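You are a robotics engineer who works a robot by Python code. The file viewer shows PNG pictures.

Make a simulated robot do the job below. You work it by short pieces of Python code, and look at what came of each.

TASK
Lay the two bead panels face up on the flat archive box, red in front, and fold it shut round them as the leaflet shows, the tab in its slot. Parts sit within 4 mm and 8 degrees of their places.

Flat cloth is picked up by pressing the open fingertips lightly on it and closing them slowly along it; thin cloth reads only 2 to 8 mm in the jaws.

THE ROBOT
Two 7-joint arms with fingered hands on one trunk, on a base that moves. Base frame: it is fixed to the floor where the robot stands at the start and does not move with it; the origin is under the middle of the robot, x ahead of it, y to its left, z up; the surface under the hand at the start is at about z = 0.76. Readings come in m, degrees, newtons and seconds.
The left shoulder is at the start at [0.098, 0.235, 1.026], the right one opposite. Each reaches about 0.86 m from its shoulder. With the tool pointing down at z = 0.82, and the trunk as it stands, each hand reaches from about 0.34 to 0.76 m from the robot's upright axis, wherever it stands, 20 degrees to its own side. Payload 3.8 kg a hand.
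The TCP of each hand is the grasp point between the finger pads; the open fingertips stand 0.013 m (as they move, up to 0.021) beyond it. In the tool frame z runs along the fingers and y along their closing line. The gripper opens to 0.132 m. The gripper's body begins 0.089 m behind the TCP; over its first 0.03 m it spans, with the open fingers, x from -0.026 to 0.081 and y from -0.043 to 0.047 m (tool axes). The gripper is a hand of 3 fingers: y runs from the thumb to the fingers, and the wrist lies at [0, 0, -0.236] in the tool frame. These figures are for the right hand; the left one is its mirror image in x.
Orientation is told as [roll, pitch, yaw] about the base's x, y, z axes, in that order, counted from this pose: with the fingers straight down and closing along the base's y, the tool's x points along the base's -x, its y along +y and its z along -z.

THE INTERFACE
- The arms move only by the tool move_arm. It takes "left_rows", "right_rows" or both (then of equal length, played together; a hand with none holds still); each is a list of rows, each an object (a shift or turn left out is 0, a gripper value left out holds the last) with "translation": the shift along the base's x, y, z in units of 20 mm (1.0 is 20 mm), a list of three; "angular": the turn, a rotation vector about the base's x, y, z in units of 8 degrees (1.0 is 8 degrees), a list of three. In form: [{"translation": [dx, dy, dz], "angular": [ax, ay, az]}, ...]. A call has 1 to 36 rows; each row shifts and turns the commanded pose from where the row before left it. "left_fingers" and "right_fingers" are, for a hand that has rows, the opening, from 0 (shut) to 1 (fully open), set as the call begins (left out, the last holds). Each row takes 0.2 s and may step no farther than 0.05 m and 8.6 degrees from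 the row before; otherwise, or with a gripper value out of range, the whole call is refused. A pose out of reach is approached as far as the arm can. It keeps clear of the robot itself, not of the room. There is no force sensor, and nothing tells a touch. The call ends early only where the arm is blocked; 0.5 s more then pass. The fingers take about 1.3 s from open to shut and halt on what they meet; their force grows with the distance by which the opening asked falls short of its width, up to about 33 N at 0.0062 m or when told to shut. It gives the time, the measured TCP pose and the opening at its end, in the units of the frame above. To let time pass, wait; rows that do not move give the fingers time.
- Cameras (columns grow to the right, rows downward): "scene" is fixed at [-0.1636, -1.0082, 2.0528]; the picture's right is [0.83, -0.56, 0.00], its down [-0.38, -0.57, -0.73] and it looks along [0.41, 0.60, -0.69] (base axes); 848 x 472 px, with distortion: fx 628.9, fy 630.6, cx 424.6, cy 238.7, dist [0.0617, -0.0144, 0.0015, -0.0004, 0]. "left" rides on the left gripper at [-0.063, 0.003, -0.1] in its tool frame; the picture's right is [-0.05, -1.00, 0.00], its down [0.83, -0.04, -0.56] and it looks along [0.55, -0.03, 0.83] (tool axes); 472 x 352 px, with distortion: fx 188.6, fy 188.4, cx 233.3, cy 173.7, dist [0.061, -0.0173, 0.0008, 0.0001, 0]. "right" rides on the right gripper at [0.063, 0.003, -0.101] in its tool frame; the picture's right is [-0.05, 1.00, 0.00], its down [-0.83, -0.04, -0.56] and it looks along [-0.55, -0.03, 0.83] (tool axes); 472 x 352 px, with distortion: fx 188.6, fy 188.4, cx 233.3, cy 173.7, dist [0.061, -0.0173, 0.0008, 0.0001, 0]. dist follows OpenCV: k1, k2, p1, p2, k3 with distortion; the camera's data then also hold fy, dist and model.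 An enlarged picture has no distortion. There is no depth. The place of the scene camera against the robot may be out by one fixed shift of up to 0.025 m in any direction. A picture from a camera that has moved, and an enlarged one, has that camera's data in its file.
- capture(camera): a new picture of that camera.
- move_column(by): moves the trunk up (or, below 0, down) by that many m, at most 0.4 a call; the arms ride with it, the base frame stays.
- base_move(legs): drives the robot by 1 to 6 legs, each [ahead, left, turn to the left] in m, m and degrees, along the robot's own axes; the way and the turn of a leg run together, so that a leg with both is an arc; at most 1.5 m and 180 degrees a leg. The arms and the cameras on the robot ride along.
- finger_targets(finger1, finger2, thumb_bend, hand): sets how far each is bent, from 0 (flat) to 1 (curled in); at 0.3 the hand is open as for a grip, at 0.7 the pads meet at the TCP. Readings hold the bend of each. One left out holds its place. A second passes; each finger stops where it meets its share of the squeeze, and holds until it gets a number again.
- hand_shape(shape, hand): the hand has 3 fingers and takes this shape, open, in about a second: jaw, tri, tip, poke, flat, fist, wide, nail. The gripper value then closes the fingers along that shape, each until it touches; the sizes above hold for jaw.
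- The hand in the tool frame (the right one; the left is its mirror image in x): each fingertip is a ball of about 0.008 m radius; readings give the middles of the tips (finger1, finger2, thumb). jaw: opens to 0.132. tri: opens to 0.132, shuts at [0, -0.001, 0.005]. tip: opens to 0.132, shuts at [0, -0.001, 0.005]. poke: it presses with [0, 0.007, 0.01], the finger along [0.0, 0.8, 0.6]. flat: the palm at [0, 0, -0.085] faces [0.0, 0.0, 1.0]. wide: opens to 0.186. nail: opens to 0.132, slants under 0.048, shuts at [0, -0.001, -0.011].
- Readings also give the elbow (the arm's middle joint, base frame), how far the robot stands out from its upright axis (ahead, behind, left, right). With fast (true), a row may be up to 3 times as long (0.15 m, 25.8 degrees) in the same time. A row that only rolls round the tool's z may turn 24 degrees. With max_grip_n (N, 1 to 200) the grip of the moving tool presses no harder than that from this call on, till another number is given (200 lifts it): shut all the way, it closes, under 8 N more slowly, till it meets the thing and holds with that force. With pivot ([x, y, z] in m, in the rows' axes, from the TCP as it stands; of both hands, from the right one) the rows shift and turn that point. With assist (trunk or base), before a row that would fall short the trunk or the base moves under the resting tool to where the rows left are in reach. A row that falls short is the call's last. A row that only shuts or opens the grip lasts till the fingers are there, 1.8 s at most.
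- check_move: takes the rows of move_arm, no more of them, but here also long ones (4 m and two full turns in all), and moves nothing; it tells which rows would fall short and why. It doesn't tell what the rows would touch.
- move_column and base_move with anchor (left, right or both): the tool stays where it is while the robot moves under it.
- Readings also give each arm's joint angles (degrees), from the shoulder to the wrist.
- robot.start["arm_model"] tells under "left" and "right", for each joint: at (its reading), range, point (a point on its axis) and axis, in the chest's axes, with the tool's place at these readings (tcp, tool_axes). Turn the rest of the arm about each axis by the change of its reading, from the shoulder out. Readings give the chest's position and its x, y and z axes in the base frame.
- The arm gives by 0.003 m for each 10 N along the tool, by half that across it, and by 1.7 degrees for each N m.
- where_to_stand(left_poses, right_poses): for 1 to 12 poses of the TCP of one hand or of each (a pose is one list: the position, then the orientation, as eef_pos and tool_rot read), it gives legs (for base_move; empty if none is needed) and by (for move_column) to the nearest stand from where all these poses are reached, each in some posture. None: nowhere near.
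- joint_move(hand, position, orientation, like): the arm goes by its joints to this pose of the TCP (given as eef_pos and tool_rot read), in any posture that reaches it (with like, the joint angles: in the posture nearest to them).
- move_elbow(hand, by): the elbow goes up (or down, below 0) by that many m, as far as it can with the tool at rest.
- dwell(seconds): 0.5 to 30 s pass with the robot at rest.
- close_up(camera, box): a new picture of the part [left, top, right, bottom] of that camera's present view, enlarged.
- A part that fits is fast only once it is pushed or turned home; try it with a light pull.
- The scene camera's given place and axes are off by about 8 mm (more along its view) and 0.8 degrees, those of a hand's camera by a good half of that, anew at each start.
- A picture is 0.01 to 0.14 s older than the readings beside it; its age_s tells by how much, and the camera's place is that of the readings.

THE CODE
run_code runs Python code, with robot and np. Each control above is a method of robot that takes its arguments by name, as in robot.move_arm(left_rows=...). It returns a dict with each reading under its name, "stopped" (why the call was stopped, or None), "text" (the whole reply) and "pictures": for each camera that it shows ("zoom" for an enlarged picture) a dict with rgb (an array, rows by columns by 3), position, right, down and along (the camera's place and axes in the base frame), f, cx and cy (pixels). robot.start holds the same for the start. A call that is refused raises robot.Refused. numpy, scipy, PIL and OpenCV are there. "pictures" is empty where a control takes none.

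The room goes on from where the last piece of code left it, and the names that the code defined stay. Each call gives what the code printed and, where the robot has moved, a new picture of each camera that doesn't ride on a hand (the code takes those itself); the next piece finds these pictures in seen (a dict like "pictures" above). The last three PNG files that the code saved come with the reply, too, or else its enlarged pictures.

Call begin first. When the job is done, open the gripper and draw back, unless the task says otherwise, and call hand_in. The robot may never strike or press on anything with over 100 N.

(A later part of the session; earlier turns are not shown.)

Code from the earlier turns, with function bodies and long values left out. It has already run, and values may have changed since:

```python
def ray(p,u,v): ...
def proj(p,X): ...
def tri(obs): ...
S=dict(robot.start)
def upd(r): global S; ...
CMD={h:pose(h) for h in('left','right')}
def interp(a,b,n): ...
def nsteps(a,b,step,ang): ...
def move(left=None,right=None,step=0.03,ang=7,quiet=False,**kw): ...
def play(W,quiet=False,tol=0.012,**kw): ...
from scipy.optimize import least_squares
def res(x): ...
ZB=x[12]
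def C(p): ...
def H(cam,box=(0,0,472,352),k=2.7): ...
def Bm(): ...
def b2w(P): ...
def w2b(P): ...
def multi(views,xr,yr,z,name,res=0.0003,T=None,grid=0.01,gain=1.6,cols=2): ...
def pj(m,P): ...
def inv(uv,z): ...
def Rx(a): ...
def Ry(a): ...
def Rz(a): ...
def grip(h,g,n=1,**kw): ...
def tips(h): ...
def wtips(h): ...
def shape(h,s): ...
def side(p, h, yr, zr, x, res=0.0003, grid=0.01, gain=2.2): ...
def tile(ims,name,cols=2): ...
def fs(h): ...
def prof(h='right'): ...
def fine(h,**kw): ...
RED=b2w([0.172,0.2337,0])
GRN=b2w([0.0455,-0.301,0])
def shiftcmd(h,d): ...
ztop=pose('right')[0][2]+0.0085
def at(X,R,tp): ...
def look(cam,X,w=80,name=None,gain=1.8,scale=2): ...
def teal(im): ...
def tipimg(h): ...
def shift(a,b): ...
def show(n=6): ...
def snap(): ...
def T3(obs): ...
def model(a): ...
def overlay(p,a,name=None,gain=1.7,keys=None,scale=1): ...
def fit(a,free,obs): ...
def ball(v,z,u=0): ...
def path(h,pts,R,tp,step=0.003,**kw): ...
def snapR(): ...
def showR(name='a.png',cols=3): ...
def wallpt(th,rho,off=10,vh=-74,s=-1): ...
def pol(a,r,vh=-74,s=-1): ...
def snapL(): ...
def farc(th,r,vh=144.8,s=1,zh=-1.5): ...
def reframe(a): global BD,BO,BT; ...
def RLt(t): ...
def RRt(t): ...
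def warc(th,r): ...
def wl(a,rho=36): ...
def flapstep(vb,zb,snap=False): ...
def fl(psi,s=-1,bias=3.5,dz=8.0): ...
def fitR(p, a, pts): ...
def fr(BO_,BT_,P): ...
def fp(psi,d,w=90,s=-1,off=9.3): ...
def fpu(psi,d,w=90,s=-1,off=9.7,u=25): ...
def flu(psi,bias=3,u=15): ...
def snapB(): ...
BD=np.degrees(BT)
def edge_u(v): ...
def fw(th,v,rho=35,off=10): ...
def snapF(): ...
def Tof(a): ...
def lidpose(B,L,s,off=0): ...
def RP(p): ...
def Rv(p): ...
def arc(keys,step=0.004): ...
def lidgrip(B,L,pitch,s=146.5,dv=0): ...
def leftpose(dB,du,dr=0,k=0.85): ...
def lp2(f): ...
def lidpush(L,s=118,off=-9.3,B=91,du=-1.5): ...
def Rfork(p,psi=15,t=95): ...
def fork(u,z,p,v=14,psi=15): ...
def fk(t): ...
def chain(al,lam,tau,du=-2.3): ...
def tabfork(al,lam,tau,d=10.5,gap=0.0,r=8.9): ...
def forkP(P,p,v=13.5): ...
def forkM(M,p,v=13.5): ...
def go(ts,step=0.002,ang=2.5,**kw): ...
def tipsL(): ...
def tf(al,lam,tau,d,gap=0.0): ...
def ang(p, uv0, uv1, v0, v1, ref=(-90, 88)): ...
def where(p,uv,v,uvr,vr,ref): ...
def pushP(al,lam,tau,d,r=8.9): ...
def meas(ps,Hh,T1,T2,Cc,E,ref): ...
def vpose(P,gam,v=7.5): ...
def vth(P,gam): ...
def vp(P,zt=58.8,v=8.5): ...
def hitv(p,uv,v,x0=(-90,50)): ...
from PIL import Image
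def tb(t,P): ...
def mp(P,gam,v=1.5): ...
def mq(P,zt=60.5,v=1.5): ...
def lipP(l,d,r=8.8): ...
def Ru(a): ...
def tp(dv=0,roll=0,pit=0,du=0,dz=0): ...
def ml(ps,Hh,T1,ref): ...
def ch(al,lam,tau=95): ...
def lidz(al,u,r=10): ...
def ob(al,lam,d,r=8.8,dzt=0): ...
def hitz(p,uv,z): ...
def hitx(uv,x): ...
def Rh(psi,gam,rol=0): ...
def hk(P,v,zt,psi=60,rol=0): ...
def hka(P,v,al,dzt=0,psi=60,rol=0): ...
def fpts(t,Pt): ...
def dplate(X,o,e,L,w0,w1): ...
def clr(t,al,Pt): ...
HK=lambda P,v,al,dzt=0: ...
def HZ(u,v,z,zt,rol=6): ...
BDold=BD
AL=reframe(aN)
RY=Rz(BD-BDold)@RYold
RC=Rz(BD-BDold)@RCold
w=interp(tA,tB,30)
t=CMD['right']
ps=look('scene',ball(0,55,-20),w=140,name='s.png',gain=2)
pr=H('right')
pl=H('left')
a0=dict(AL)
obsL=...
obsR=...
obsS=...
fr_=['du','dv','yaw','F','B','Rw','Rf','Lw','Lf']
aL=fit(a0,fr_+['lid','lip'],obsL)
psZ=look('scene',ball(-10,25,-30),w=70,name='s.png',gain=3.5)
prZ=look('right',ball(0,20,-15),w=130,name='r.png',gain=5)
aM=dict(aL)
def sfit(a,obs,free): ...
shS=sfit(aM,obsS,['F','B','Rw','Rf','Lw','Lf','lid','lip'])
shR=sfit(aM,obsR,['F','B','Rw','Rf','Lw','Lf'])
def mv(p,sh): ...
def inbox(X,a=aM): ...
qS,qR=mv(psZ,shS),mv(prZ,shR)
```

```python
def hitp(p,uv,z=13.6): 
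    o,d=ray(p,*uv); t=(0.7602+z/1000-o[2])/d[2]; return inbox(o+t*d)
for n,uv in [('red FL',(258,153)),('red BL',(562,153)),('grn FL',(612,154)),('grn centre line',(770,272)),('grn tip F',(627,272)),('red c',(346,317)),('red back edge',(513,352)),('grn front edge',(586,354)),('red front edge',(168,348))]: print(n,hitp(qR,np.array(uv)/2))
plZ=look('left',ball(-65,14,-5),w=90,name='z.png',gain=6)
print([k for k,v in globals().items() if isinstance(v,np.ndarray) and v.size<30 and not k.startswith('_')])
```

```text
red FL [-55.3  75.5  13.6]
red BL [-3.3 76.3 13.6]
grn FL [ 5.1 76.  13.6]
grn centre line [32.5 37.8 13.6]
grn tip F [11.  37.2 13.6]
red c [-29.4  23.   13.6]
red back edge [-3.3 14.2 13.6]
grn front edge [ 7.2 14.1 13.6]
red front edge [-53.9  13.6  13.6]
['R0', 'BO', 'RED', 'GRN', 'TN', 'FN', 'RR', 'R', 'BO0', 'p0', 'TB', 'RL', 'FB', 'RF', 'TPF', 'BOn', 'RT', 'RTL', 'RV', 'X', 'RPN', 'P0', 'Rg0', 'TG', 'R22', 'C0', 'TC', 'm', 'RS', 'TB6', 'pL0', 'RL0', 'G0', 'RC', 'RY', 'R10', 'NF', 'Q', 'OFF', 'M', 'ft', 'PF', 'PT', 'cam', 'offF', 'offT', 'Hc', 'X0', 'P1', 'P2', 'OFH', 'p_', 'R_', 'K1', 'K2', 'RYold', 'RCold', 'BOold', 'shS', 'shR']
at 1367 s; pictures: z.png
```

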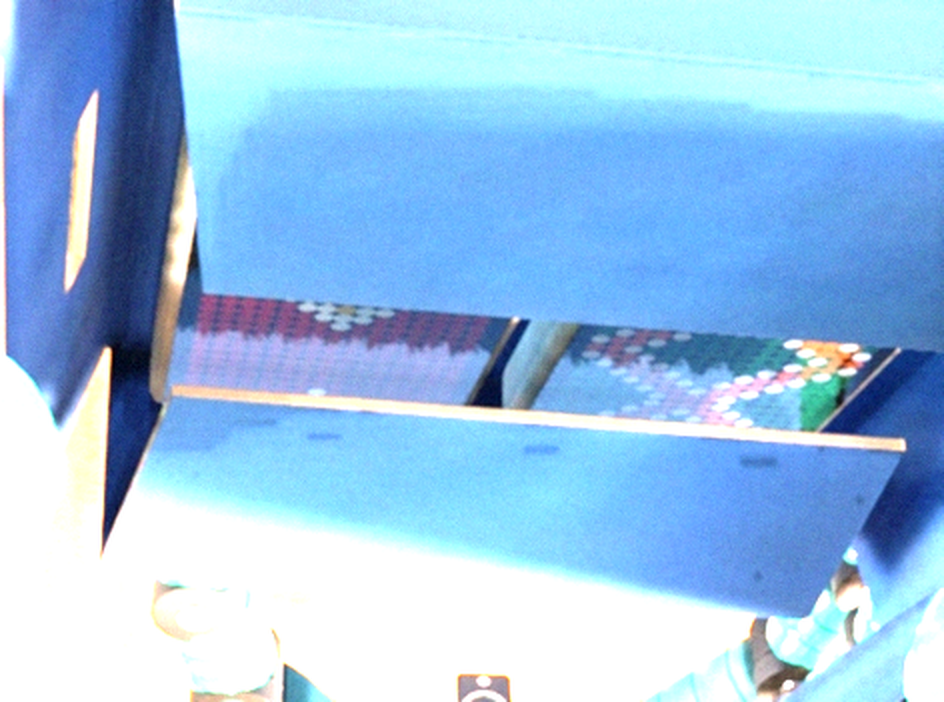

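```python
shL=sfit(aM,obsL,['F','B','Rw','Rf','Lw','Lf','lid','lip'])
qL=mv(plZ,shL)
for n,uv,z in [('diamond',(347,312),13.6),('white tip',(317,392),13.6),('end z7',(156,398),7),('end z10',(156,398),10),('end z4',(156,398),4),('grn end',(505,405),7)]: print(n,hitp(qL,np.array(uv)/2,z))
import os,glob
print(RED,GRN,ZB,ztop)
print([(f,int(os.path.getmtime(f))%100000) for f in sorted(glob.glob('*.png'),key=os.path.getmtime)])
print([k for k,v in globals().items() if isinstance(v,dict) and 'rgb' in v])
```

```text
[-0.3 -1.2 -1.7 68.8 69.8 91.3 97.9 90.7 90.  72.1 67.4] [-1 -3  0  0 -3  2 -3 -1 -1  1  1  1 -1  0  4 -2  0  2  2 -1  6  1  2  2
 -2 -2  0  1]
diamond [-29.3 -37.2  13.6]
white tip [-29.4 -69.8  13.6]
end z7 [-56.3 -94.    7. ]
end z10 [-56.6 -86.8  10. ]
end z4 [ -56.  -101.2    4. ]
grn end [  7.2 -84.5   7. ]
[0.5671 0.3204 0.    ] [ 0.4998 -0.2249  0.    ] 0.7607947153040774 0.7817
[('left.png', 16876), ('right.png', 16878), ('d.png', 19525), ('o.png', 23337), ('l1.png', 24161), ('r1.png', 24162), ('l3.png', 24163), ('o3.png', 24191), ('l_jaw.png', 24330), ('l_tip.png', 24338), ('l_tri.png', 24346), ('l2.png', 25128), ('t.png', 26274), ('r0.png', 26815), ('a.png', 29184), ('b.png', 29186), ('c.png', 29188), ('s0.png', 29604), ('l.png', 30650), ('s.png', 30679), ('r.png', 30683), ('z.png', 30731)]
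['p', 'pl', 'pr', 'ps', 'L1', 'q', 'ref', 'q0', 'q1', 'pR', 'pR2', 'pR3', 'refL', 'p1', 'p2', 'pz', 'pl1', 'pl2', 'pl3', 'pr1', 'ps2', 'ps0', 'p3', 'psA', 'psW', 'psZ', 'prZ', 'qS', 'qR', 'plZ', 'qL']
at 1367 s; pictures: none, as the robot has not moved
```

```python
import os
for f in ['o.png','o3.png','l1.png','d.png','t.png']: print(f,Image.open(f).size)
print(os.getcwd())
Image.open('o.png').save('v1.png'); Image.open('o3.png').save('v2.png'); Image.open('l3.png').save('v3.png')
```

```text
o.png (1000, 800)
o3.png (901, 901)
l1.png (1235, 921)
d.png (944, 704)
t.png (1100, 850)
/workdir/runs/start0
at 1367 s; pictures: v1.png, v2.png, v3.png
```

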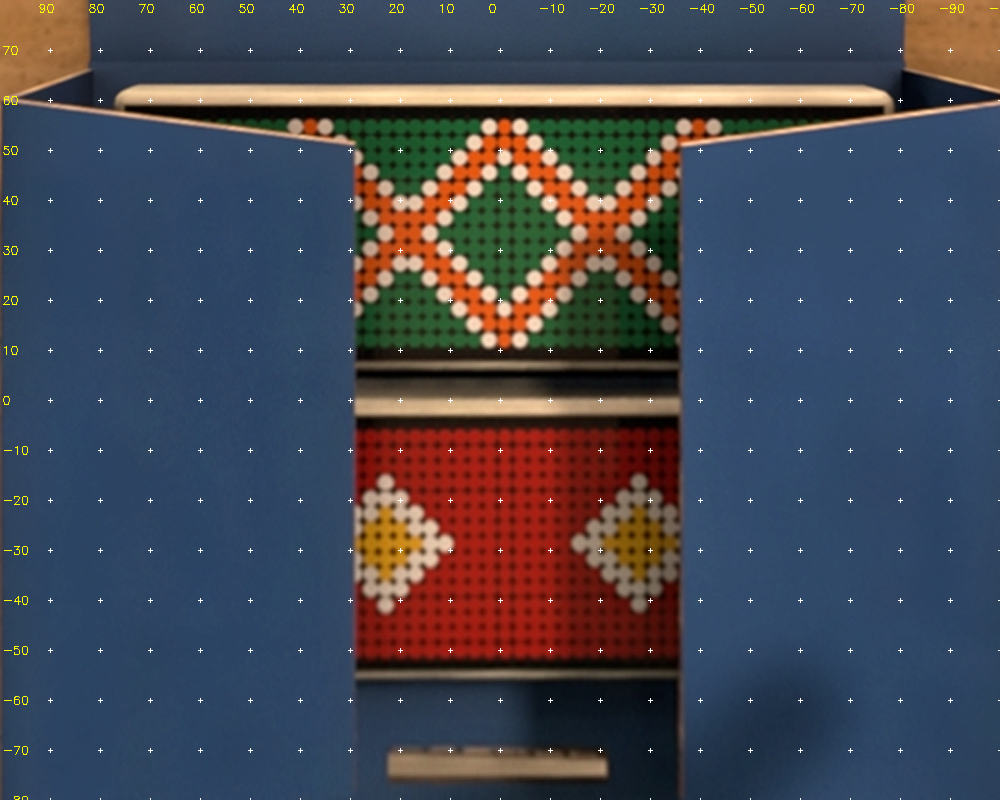

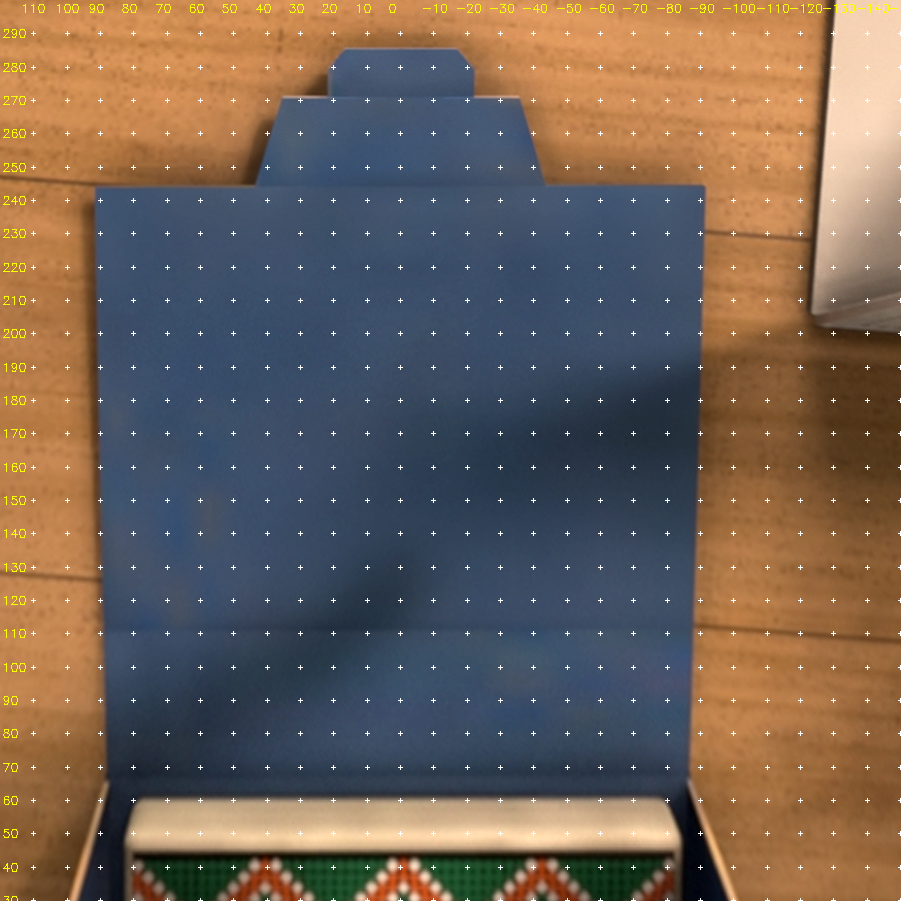

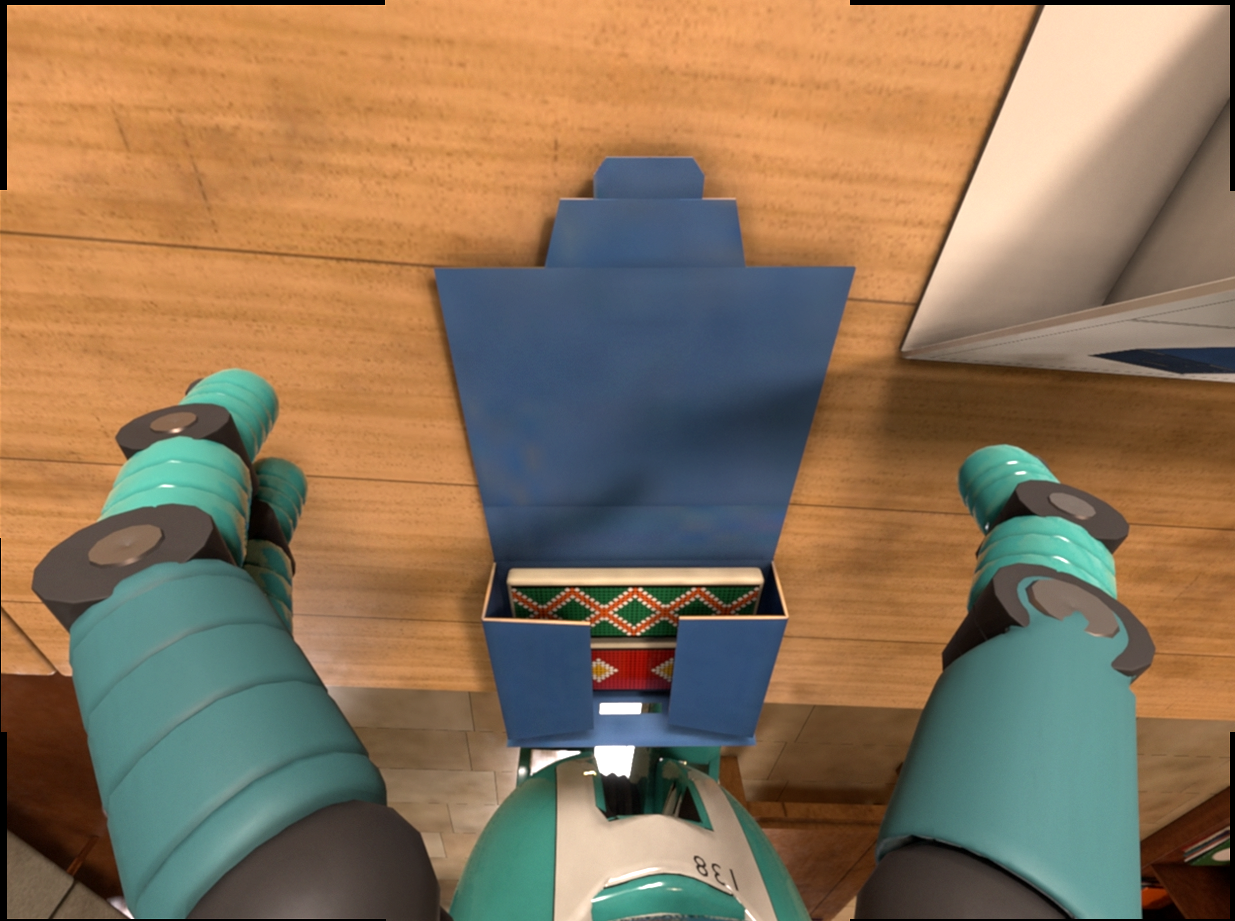

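```python
BDo=BD; AL=reframe(aM); RY=Rz(BD-BDo)@RY; RC=Rz(BD-BDo)@RC
tipsR=lambda:(w2b(wtips('right'))*1000-[0,0,760.2]).round(1).tolist()
print(tipsR(), 'stand',(w2b([0.617,-0.002,0.76])*1000).round(0))
TR=tips('right')[2].copy(); print(TR)
def goR(ts,step=0.003,ang=2.5,**kw):
    w=[];a_=CMD['right']
    for b in ts: w+=interp(a_,b,nsteps(a_,b,step,ang)); a_=b
    return play({'right':w},**kw)
th=lambda u,v,z:at(ball(v,z,u),RC,TR)
goR([th(-50,-122,45),th(-34,-118,62)],step=0.006); print(tipsR())
goR([th(-34,-84,60)],step=0.005); print(tipsR())
ps=look('scene',ball(-60,50,10),w=120,name='s.png',gain=2)
pr=H('right'); Image.fromarray(pr['rgb']).save('r.png')
```

```text
frame [0.4203 0.0884] 4.477361067454899 moved [-1.3945 19.1437] -1.8000000000000034
[[86.3, -90.8, 33.5], [87.6, -99.6, 11.4], [-46.6, -111.4, 22.7]] stand [ 189. -106.  760.]
[ 0.0003 -0.0679  0.004 ]
right [ 0.4649 -0.0298  0.8232] [  1.4  67.8 -81.4] err mm [ 1.5 -2.4 -0.2] deg [-0.1 -0.5  0.3] gap 0.1197 q [ 89  51 -53  68 139 -65   8]
[[101.1, -107.9, 72.2], [102.0, -116.9, 50.2], [-32.7, -120.9, 61.1]]
right [0.4629 0.0054 0.8202] [  1.1  67.8 -81.4] err mm [ 2.1 -1.1 -1.2] deg [-0.1 -0.4  0.6] gap 0.1197 q [ 91  48 -55  68 138 -62  10]
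[[101.8, -72.3, 69.1], [102.7, -81.3, 47.0], [-32.0, -86.0, 58.3]]
at 1371 s; pictures: scene, s.png, r.png
```

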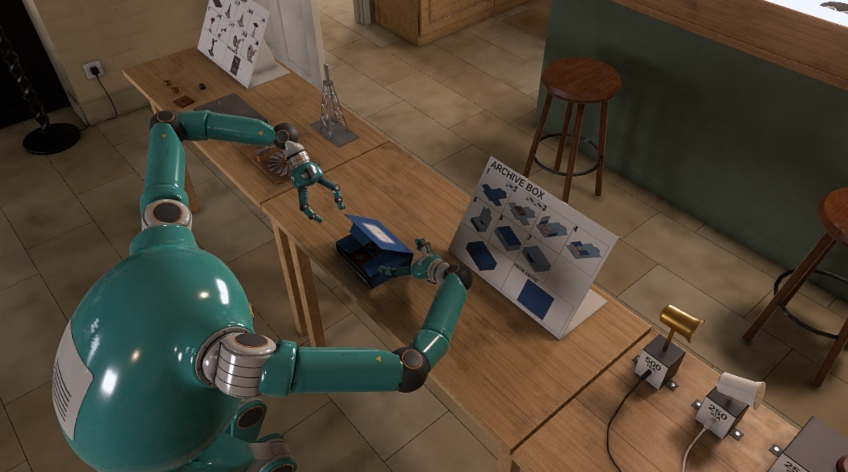

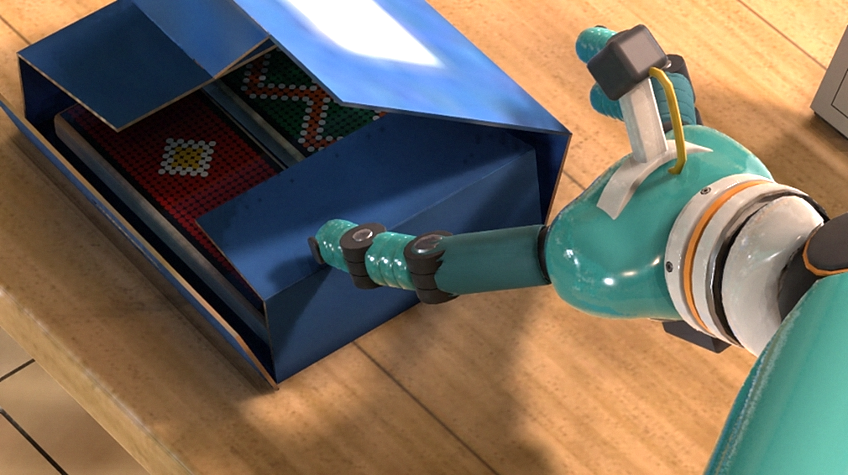

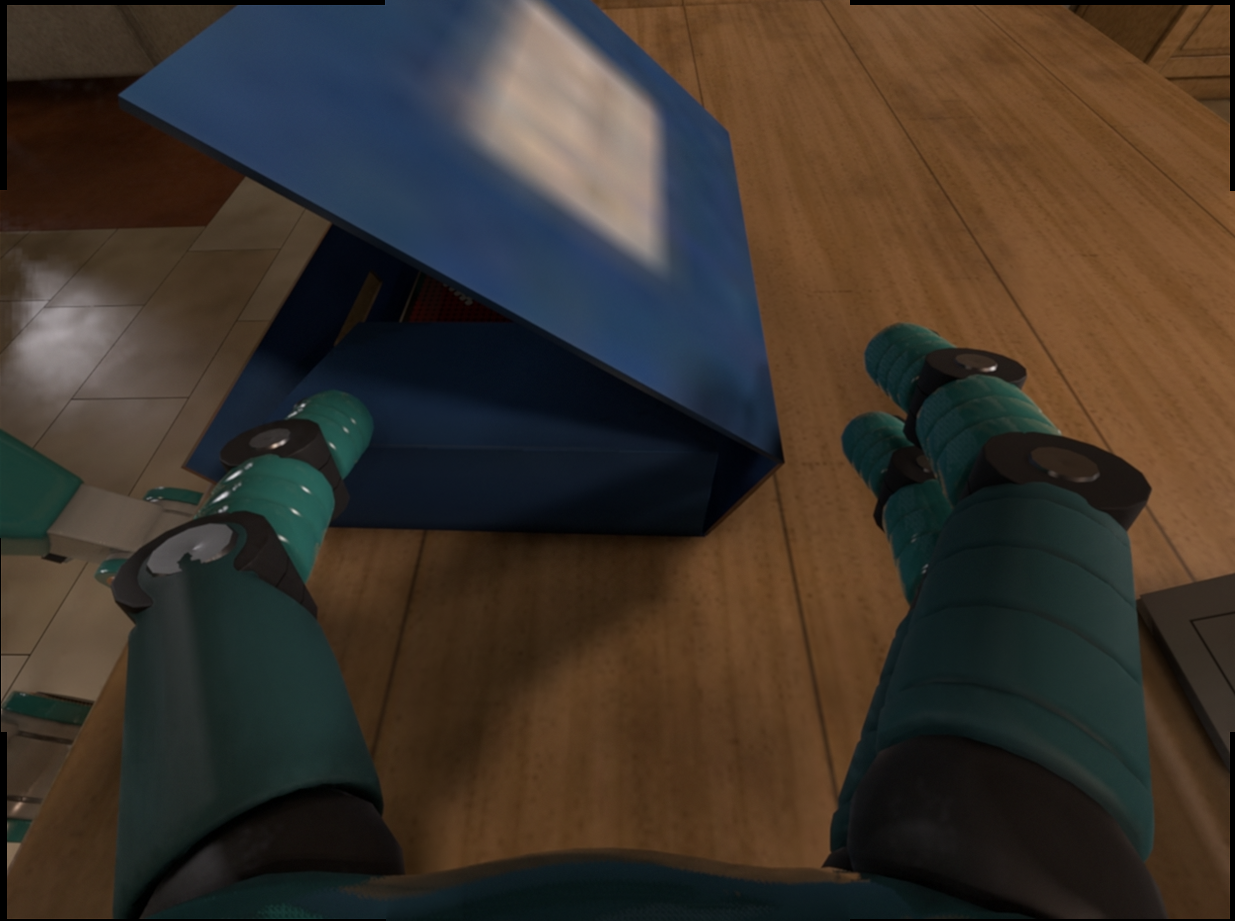

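```python
goR([th(-34,-82,58),th(-34,-82,51.5)],step=0.0015); print(tipsR(),S['right_bend'])
ps0=look('scene',ball(-60,40,-10),w=80,name='s0.png',gain=2.4)
goR([th(-34,-90,51.3)],step=0.0015); print(tipsR(),S['right_bend'])
ps1=look('scene',ball(-60,40,-10),w=80,name='s1.png',gain=2.4)
goR([th(-34,-90,58),th(-34,-125,62)],step=0.004); print(tipsR())
ps=look('scene',ball(-60,40,-10),w=80,name='s.png',gain=2.4)
```

```text
right [0.463  0.0062 0.8134] [ -0.1  68.1 -83.3] err mm [ 2.4 -2.3  0.5] deg [ 0.1  0.  -0.2] gap 0.12 q [ 90  48 -55  68 138 -61  10]
[[102.2, -72.5, 61.8], [102.8, -81.4, 39.7], [-32.6, -84.3, 51.9]] [0.34, 0.34, 0.34]
right [ 0.4616 -0.0017  0.8148] [ -0.6  68.1 -83.8] err mm [ 0.4 -2.2  2.1] deg [ 0.1  0.2 -0.2] gap 0.1196 q [ 90  48 -54  68 138 -62  10]
[[100.3, -80.3, 63.0], [100.7, -89.2, 40.9], [-34.6, -92.0, 53.6]] [0.34, 0.34, 0.34]
right [ 0.4656 -0.0376  0.8219] [  1.   68.  -82.2] err mm [ 1.6 -3.2 -1.5] deg [ 0.  -0.4 -0.1] gap 0.12 q [ 89  52 -53  68 140 -65   8]
[[101.3, -116.3, 70.8], [102.0, -125.2, 48.7], [-33.4, -128.3, 59.9]]
at 1377 s; pictures: scene, s0.png, s1.png, s.png
```

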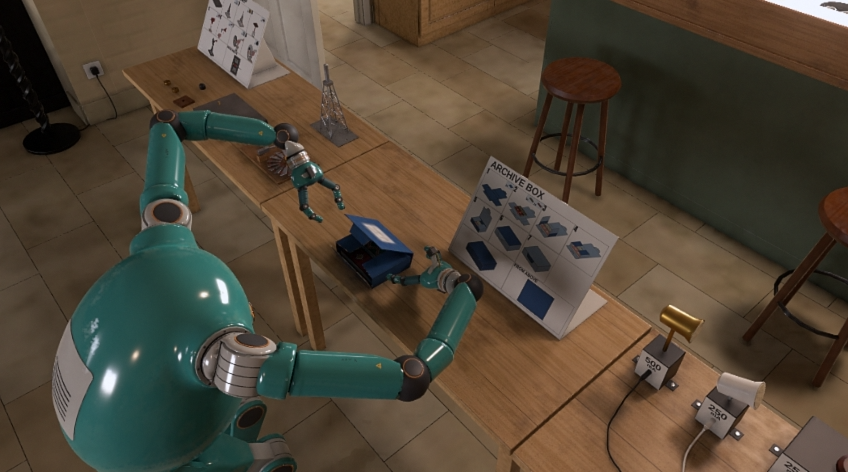

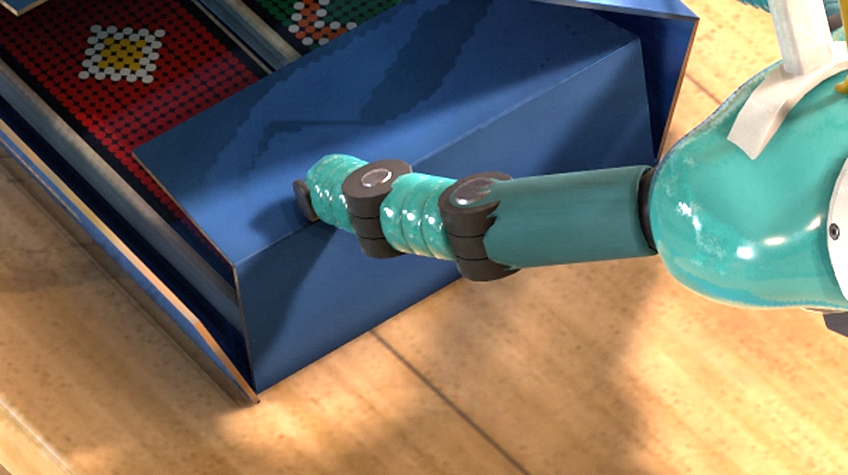

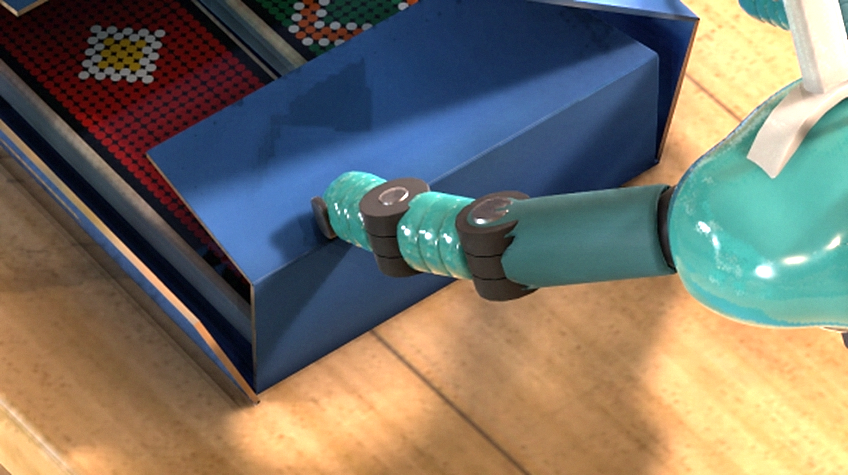

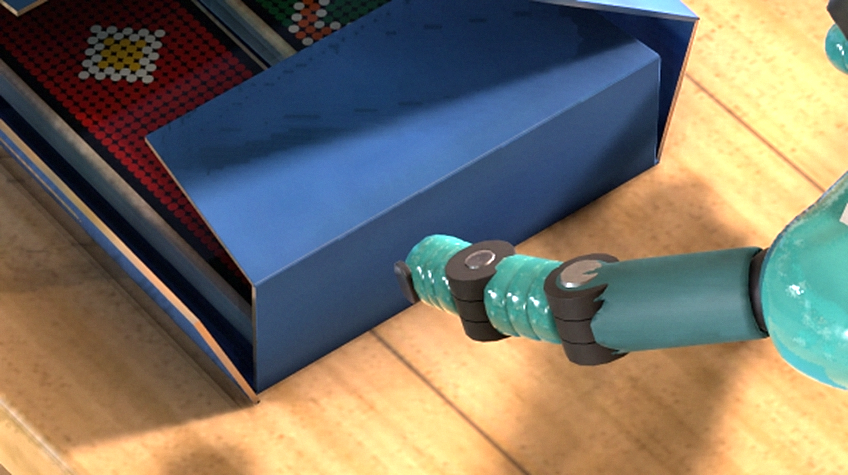

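```python
aa=dict(AL)
sh_=sfit(aa,[(ps,k,i,uv) for k,i,uv in [('Rw',0,(257,392)),('Rw',1,(657,162)),('Rw',2,(660,55)),('Rw',3,(254,286)),('Rf',3,(146,138)),('F',1,(258,402)),('B',2,(698,17))]],['Rw','Rf','B'])
sh_=sfit(aa,[(ps0,k,i,uv) for k,i,uv in [('Rw',0,(257,392)),('Rw',1,(657,162)),('Rw',2,(640,40)),('Rw',3,(235,264)),('Rf',3,(133,152)),('F',1,(258,402)),('B',2,(698,17))]],['Rw','Rf','B'])
pr=H('right'); Image.fromarray(pr['rgb']).save('r.png')
pl=H('left'); Image.fromarray(pl['rgb']).save('l.png')
```

```text
[-9.4 14.9 35.9 84.7 96.7 73.4] [-2 -1 -1  2  3  1  0 -3 -1  0  0 -2  1  3]
[-8.3 17.  33.2 96.  95.9 73.1] [-2 -1 -1  3  3 -2  0  0  0  0  0 -3  1  3]
at 1377 s; pictures: r.png, l.png
```

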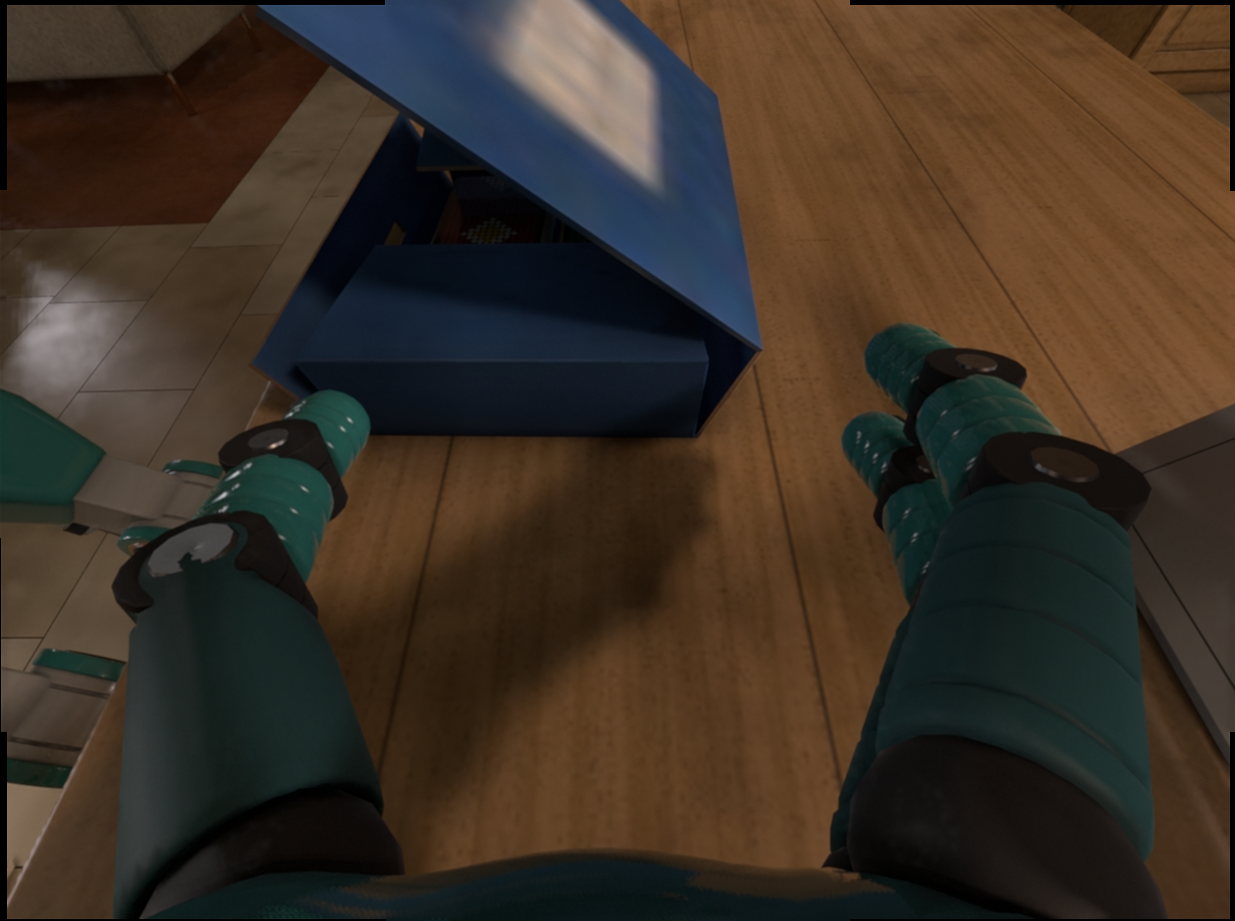

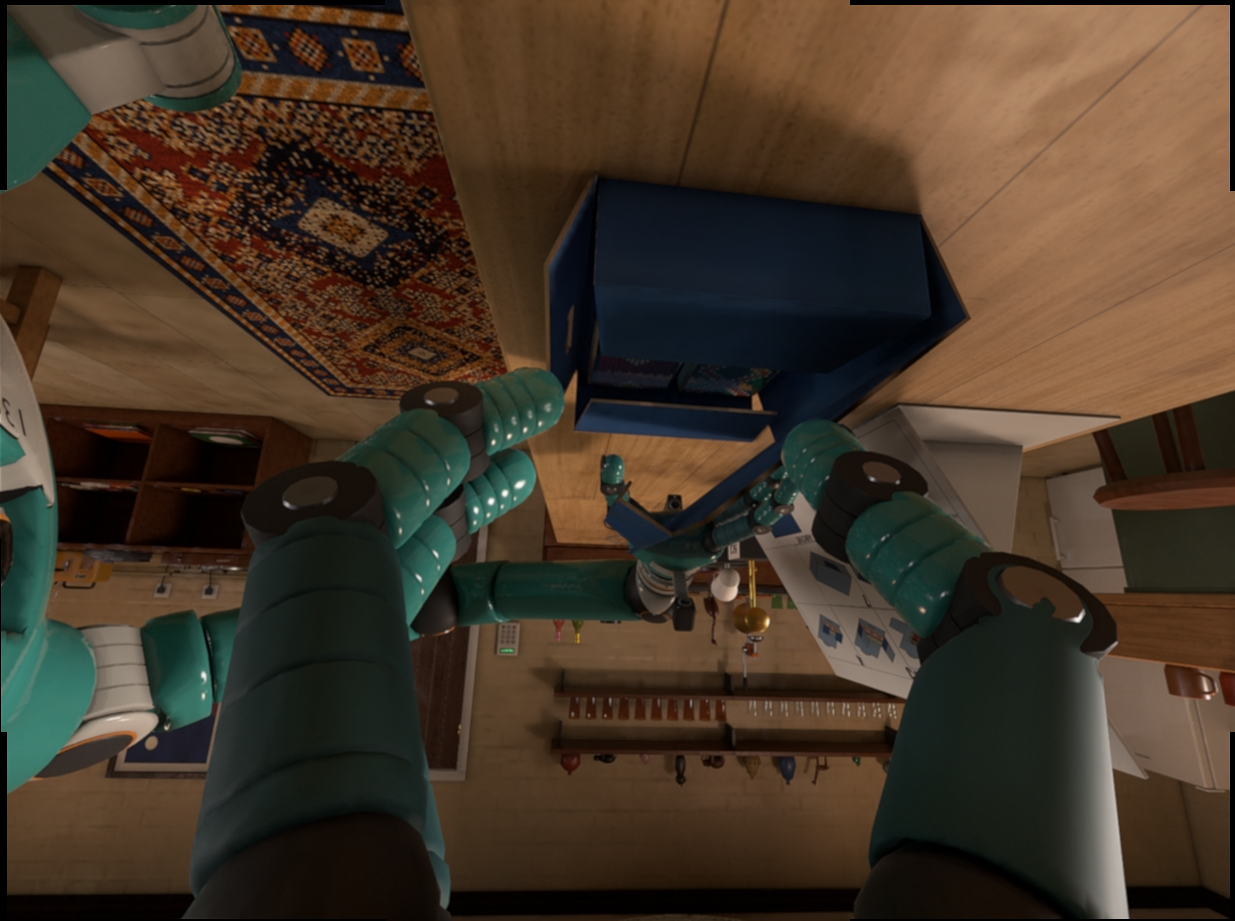

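```python
goR([th(-34,-112,40),th(-34,-100,38)],step=0.004); 
goR([th(-34,-96,38)],step=0.001); print(tipsR())
ps=look('scene',ball(-60,40,-10),w=80,name='s.png',gain=2.4)
```

```text
right [ 0.465  -0.0107  0.798 ] [  1.   68.  -82.2] err mm [ 3.  -1.2 -1.4] deg [ 0.  -0.4 -0.1] gap 0.12 q [ 88  48 -54  67 138 -63   7]
right [ 0.4645 -0.0069  0.7989] [  1.   67.9 -82. ] err mm [ 2.8 -1.4 -0.5] deg [-0.1 -0.4  0.1] gap 0.12 q [ 88  48 -54  67 137 -63   7]
[[102.6, -85.3, 47.7], [103.3, -94.3, 25.7], [-32.1, -97.8, 36.9]]
at 1381 s; pictures: scene, s.png
```

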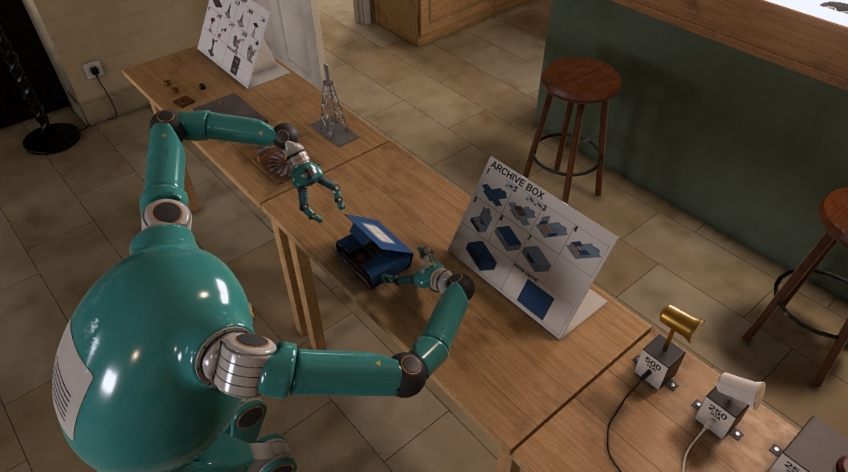

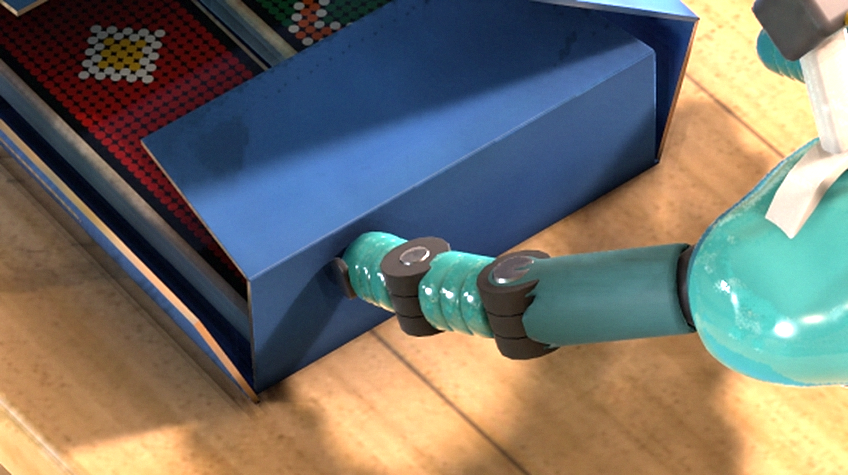

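```python
goR([th(-34,-118,38),(ball(-122,27,-2),RC)],step=0.005); print(tipsR(),tipsL())
grip('right',1.0,3); print(tipsR())
goR([(ball(-73.5,27.5,-2),RC)],step=0.006); print(tipsR())
ps=look('scene',ball(-50,40,0),w=140,name='s.png',gain=2)
pr=H('right'); Image.fromarray(pr['rgb']).save('r.png')
```

```text
right [ 0.4272 -0.0348  0.7849] [  1.   67.8 -82.3] err mm [-0.6 -1.5 -2.3] deg [-0.2 -0.4 -0.2] gap 0.12 q [ 82  55 -53  78 138 -59   7]
[[63.3, -110.6, 33.7], [64.0, -119.5, 11.7], [-71.5, -122.4, 22.9]] [[-79.3, 136.8, 106.9], [-84.6, 117.8, 122.9], [-6.9, 133.8, 116.2]]
[[99.8, -125.0, 40.8], [98.7, -133.9, 19.4], [-104.1, -142.2, 30.2]]
right [0.4244 0.0135 0.7874] [  0.9  67.9 -82.2] err mm [ 0.4 -1.5 -0.3] deg [-0.1 -0.3 -0. ] gap 0.1854 q [ 85  51 -56  79 136 -54  11]
[[100.7, -76.9, 43.1], [99.6, -85.7, 21.7], [-103.3, -93.4, 32.5]]
at 1387 s; pictures: scene, s.png, r.png
```

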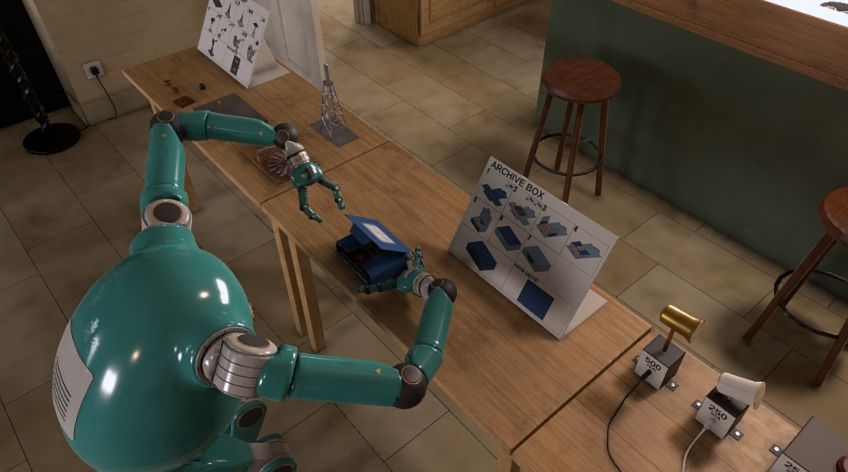

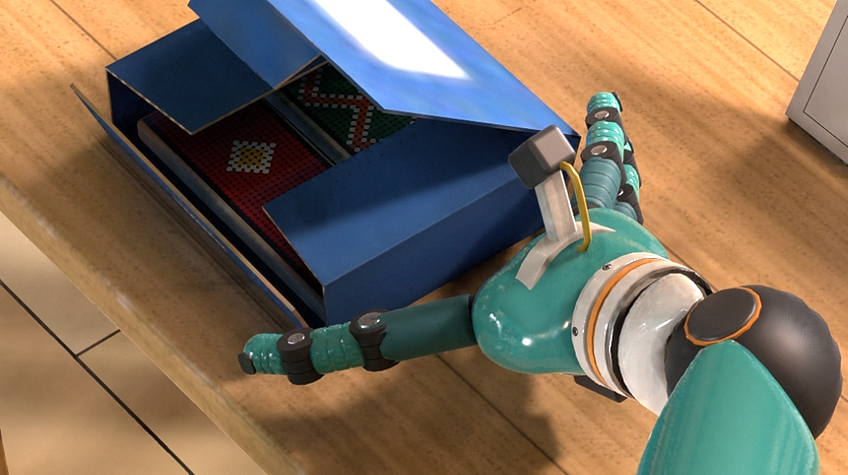

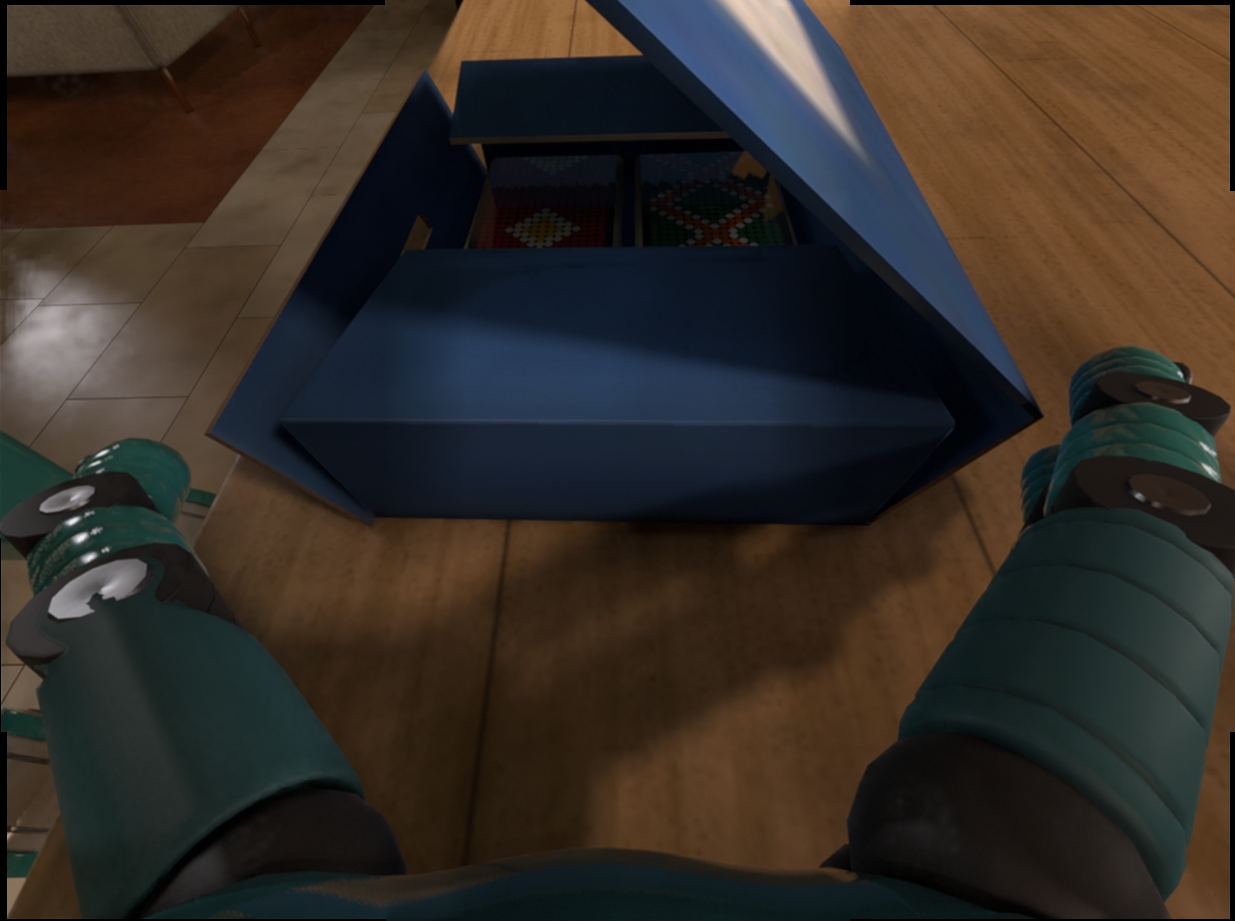

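```python
goR([(ball(-70,27.5,-0.5),RC)],step=0.003)
for g in (0.87,0.8,0.74):
    grip('right',g,3,max_grip_n=7); print(g,tipsR(),S['right_bend'])
ps=look('scene',ball(-20,40,-10),w=140,name='s.png',gain=2)
pr=H('right'); Image.fromarray(pr['rgb']).save('r.png')
```

```text
right [0.4264 0.0182 0.7864] [  0.9  67.9 -82.2] err mm [ 1.2 -0.4 -1.3] deg [-0.1 -0.3 -0. ] gap 0.1854 q [ 86  50 -56  78 136 -54  11]
0.87 [[86.6, -66.3, 40.1], [87.6, -74.9, 17.9], [-85.6, -77.3, 27.6]] [0.18, 0.18, 0.08]
0.8 [[82.2, -62.6, 38.0], [83.8, -71.5, 16.2], [-81.9, -74.6, 25.3]] [0.23, 0.22, 0.21]
0.74 [[77.1, -60.2, 37.2], [78.6, -69.5, 15.6], [-78.2, -72.4, 25.7]] [0.28, 0.26, 0.25]
at 1392 s; pictures: scene, s.png, r.png
```

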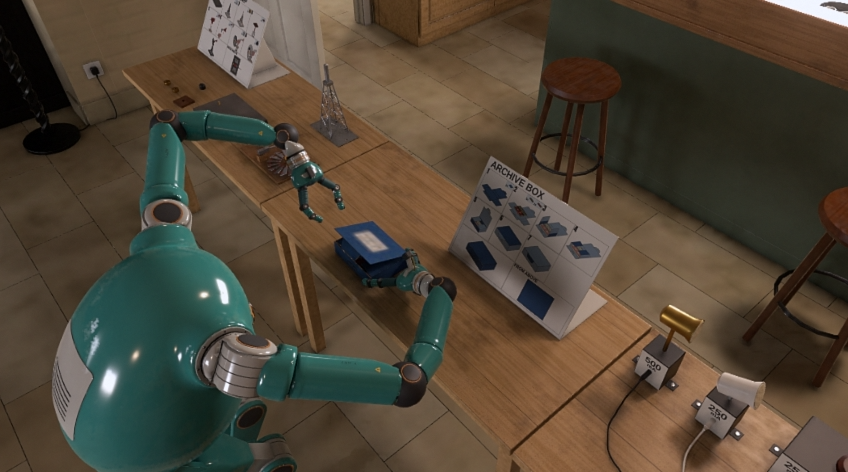

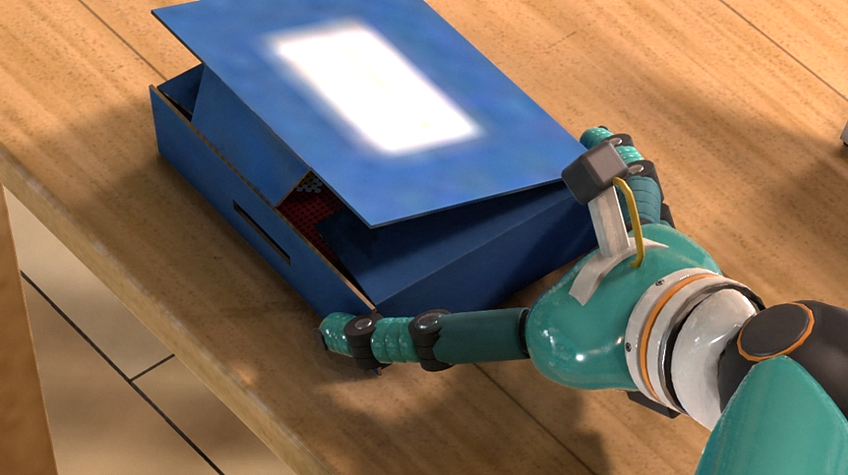

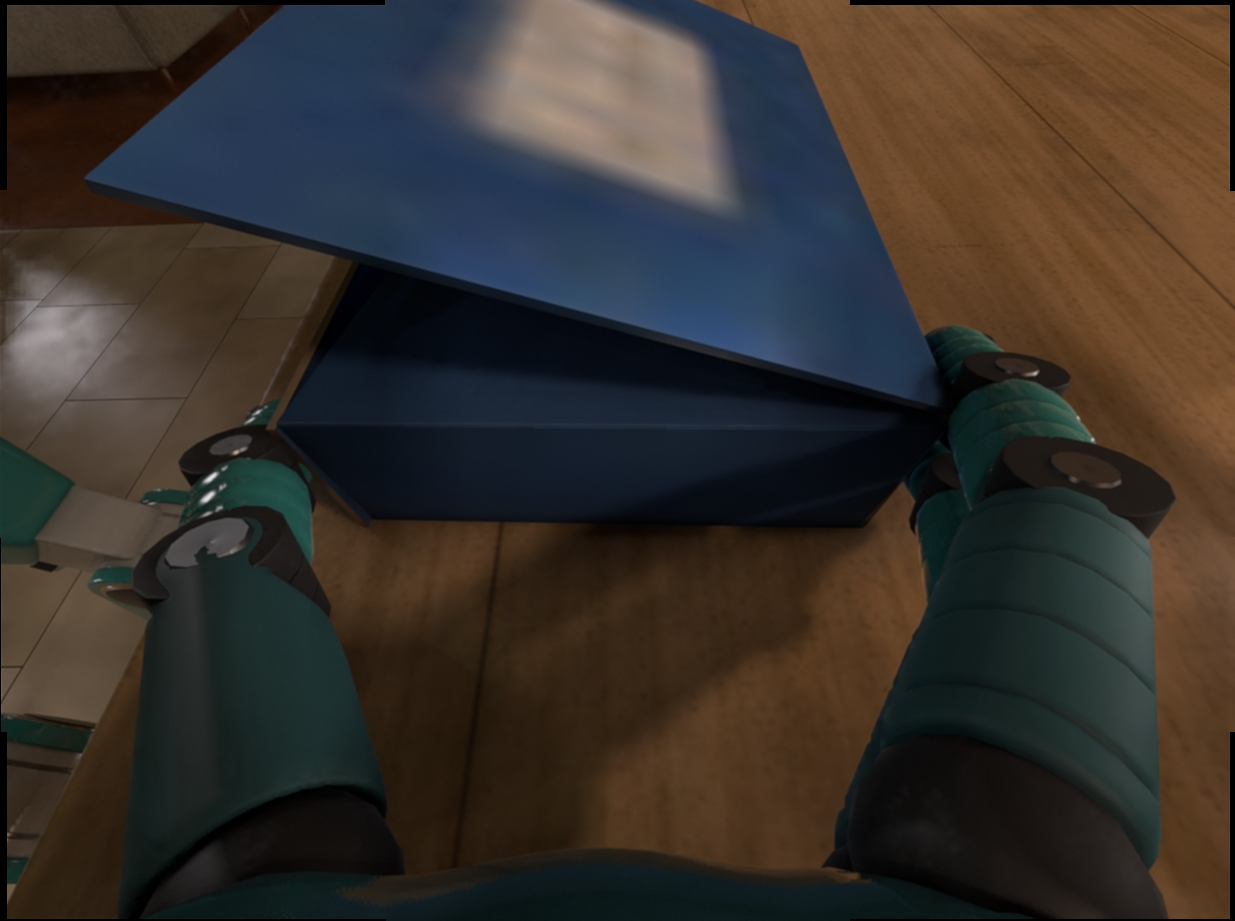

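```python
for g in (0.69,0.65):
    grip('right',g,4,max_grip_n=7); print(g,tipsR(),S['right_bend'],S['right_finger_gap'])
r=upd(robot.dwell(seconds=2)); print(tipsR(),S['right_bend'],S['right_finger_gap'])
pr=H('right'); Image.fromarray(pr['rgb']).save('r.png')
pl=H('left'); Image.fromarray(pl['rgb']).save('l.png')
ps=look('scene',ball(0,55,-75),w=60,name='s.png',gain=3)
```

```text
0.69 [[77.0, -59.2, 37.5], [74.1, -67.6, 13.6], [-75.2, -70.4, 25.6]] [0.28, 0.3, 0.31] 0.1307
0.65 [[77.7, -58.9, 37.4], [73.9, -67.6, 13.6], [-75.4, -70.4, 25.6]] [0.28, 0.3, 0.31] 0.1311
[[78.2, -58.6, 37.1], [73.7, -67.5, 13.5], [-75.6, -70.3, 25.5]] [0.26, 0.3, 0.31] 0.1304
at 1396 s; pictures: scene, r.png, l.png, s.png
```

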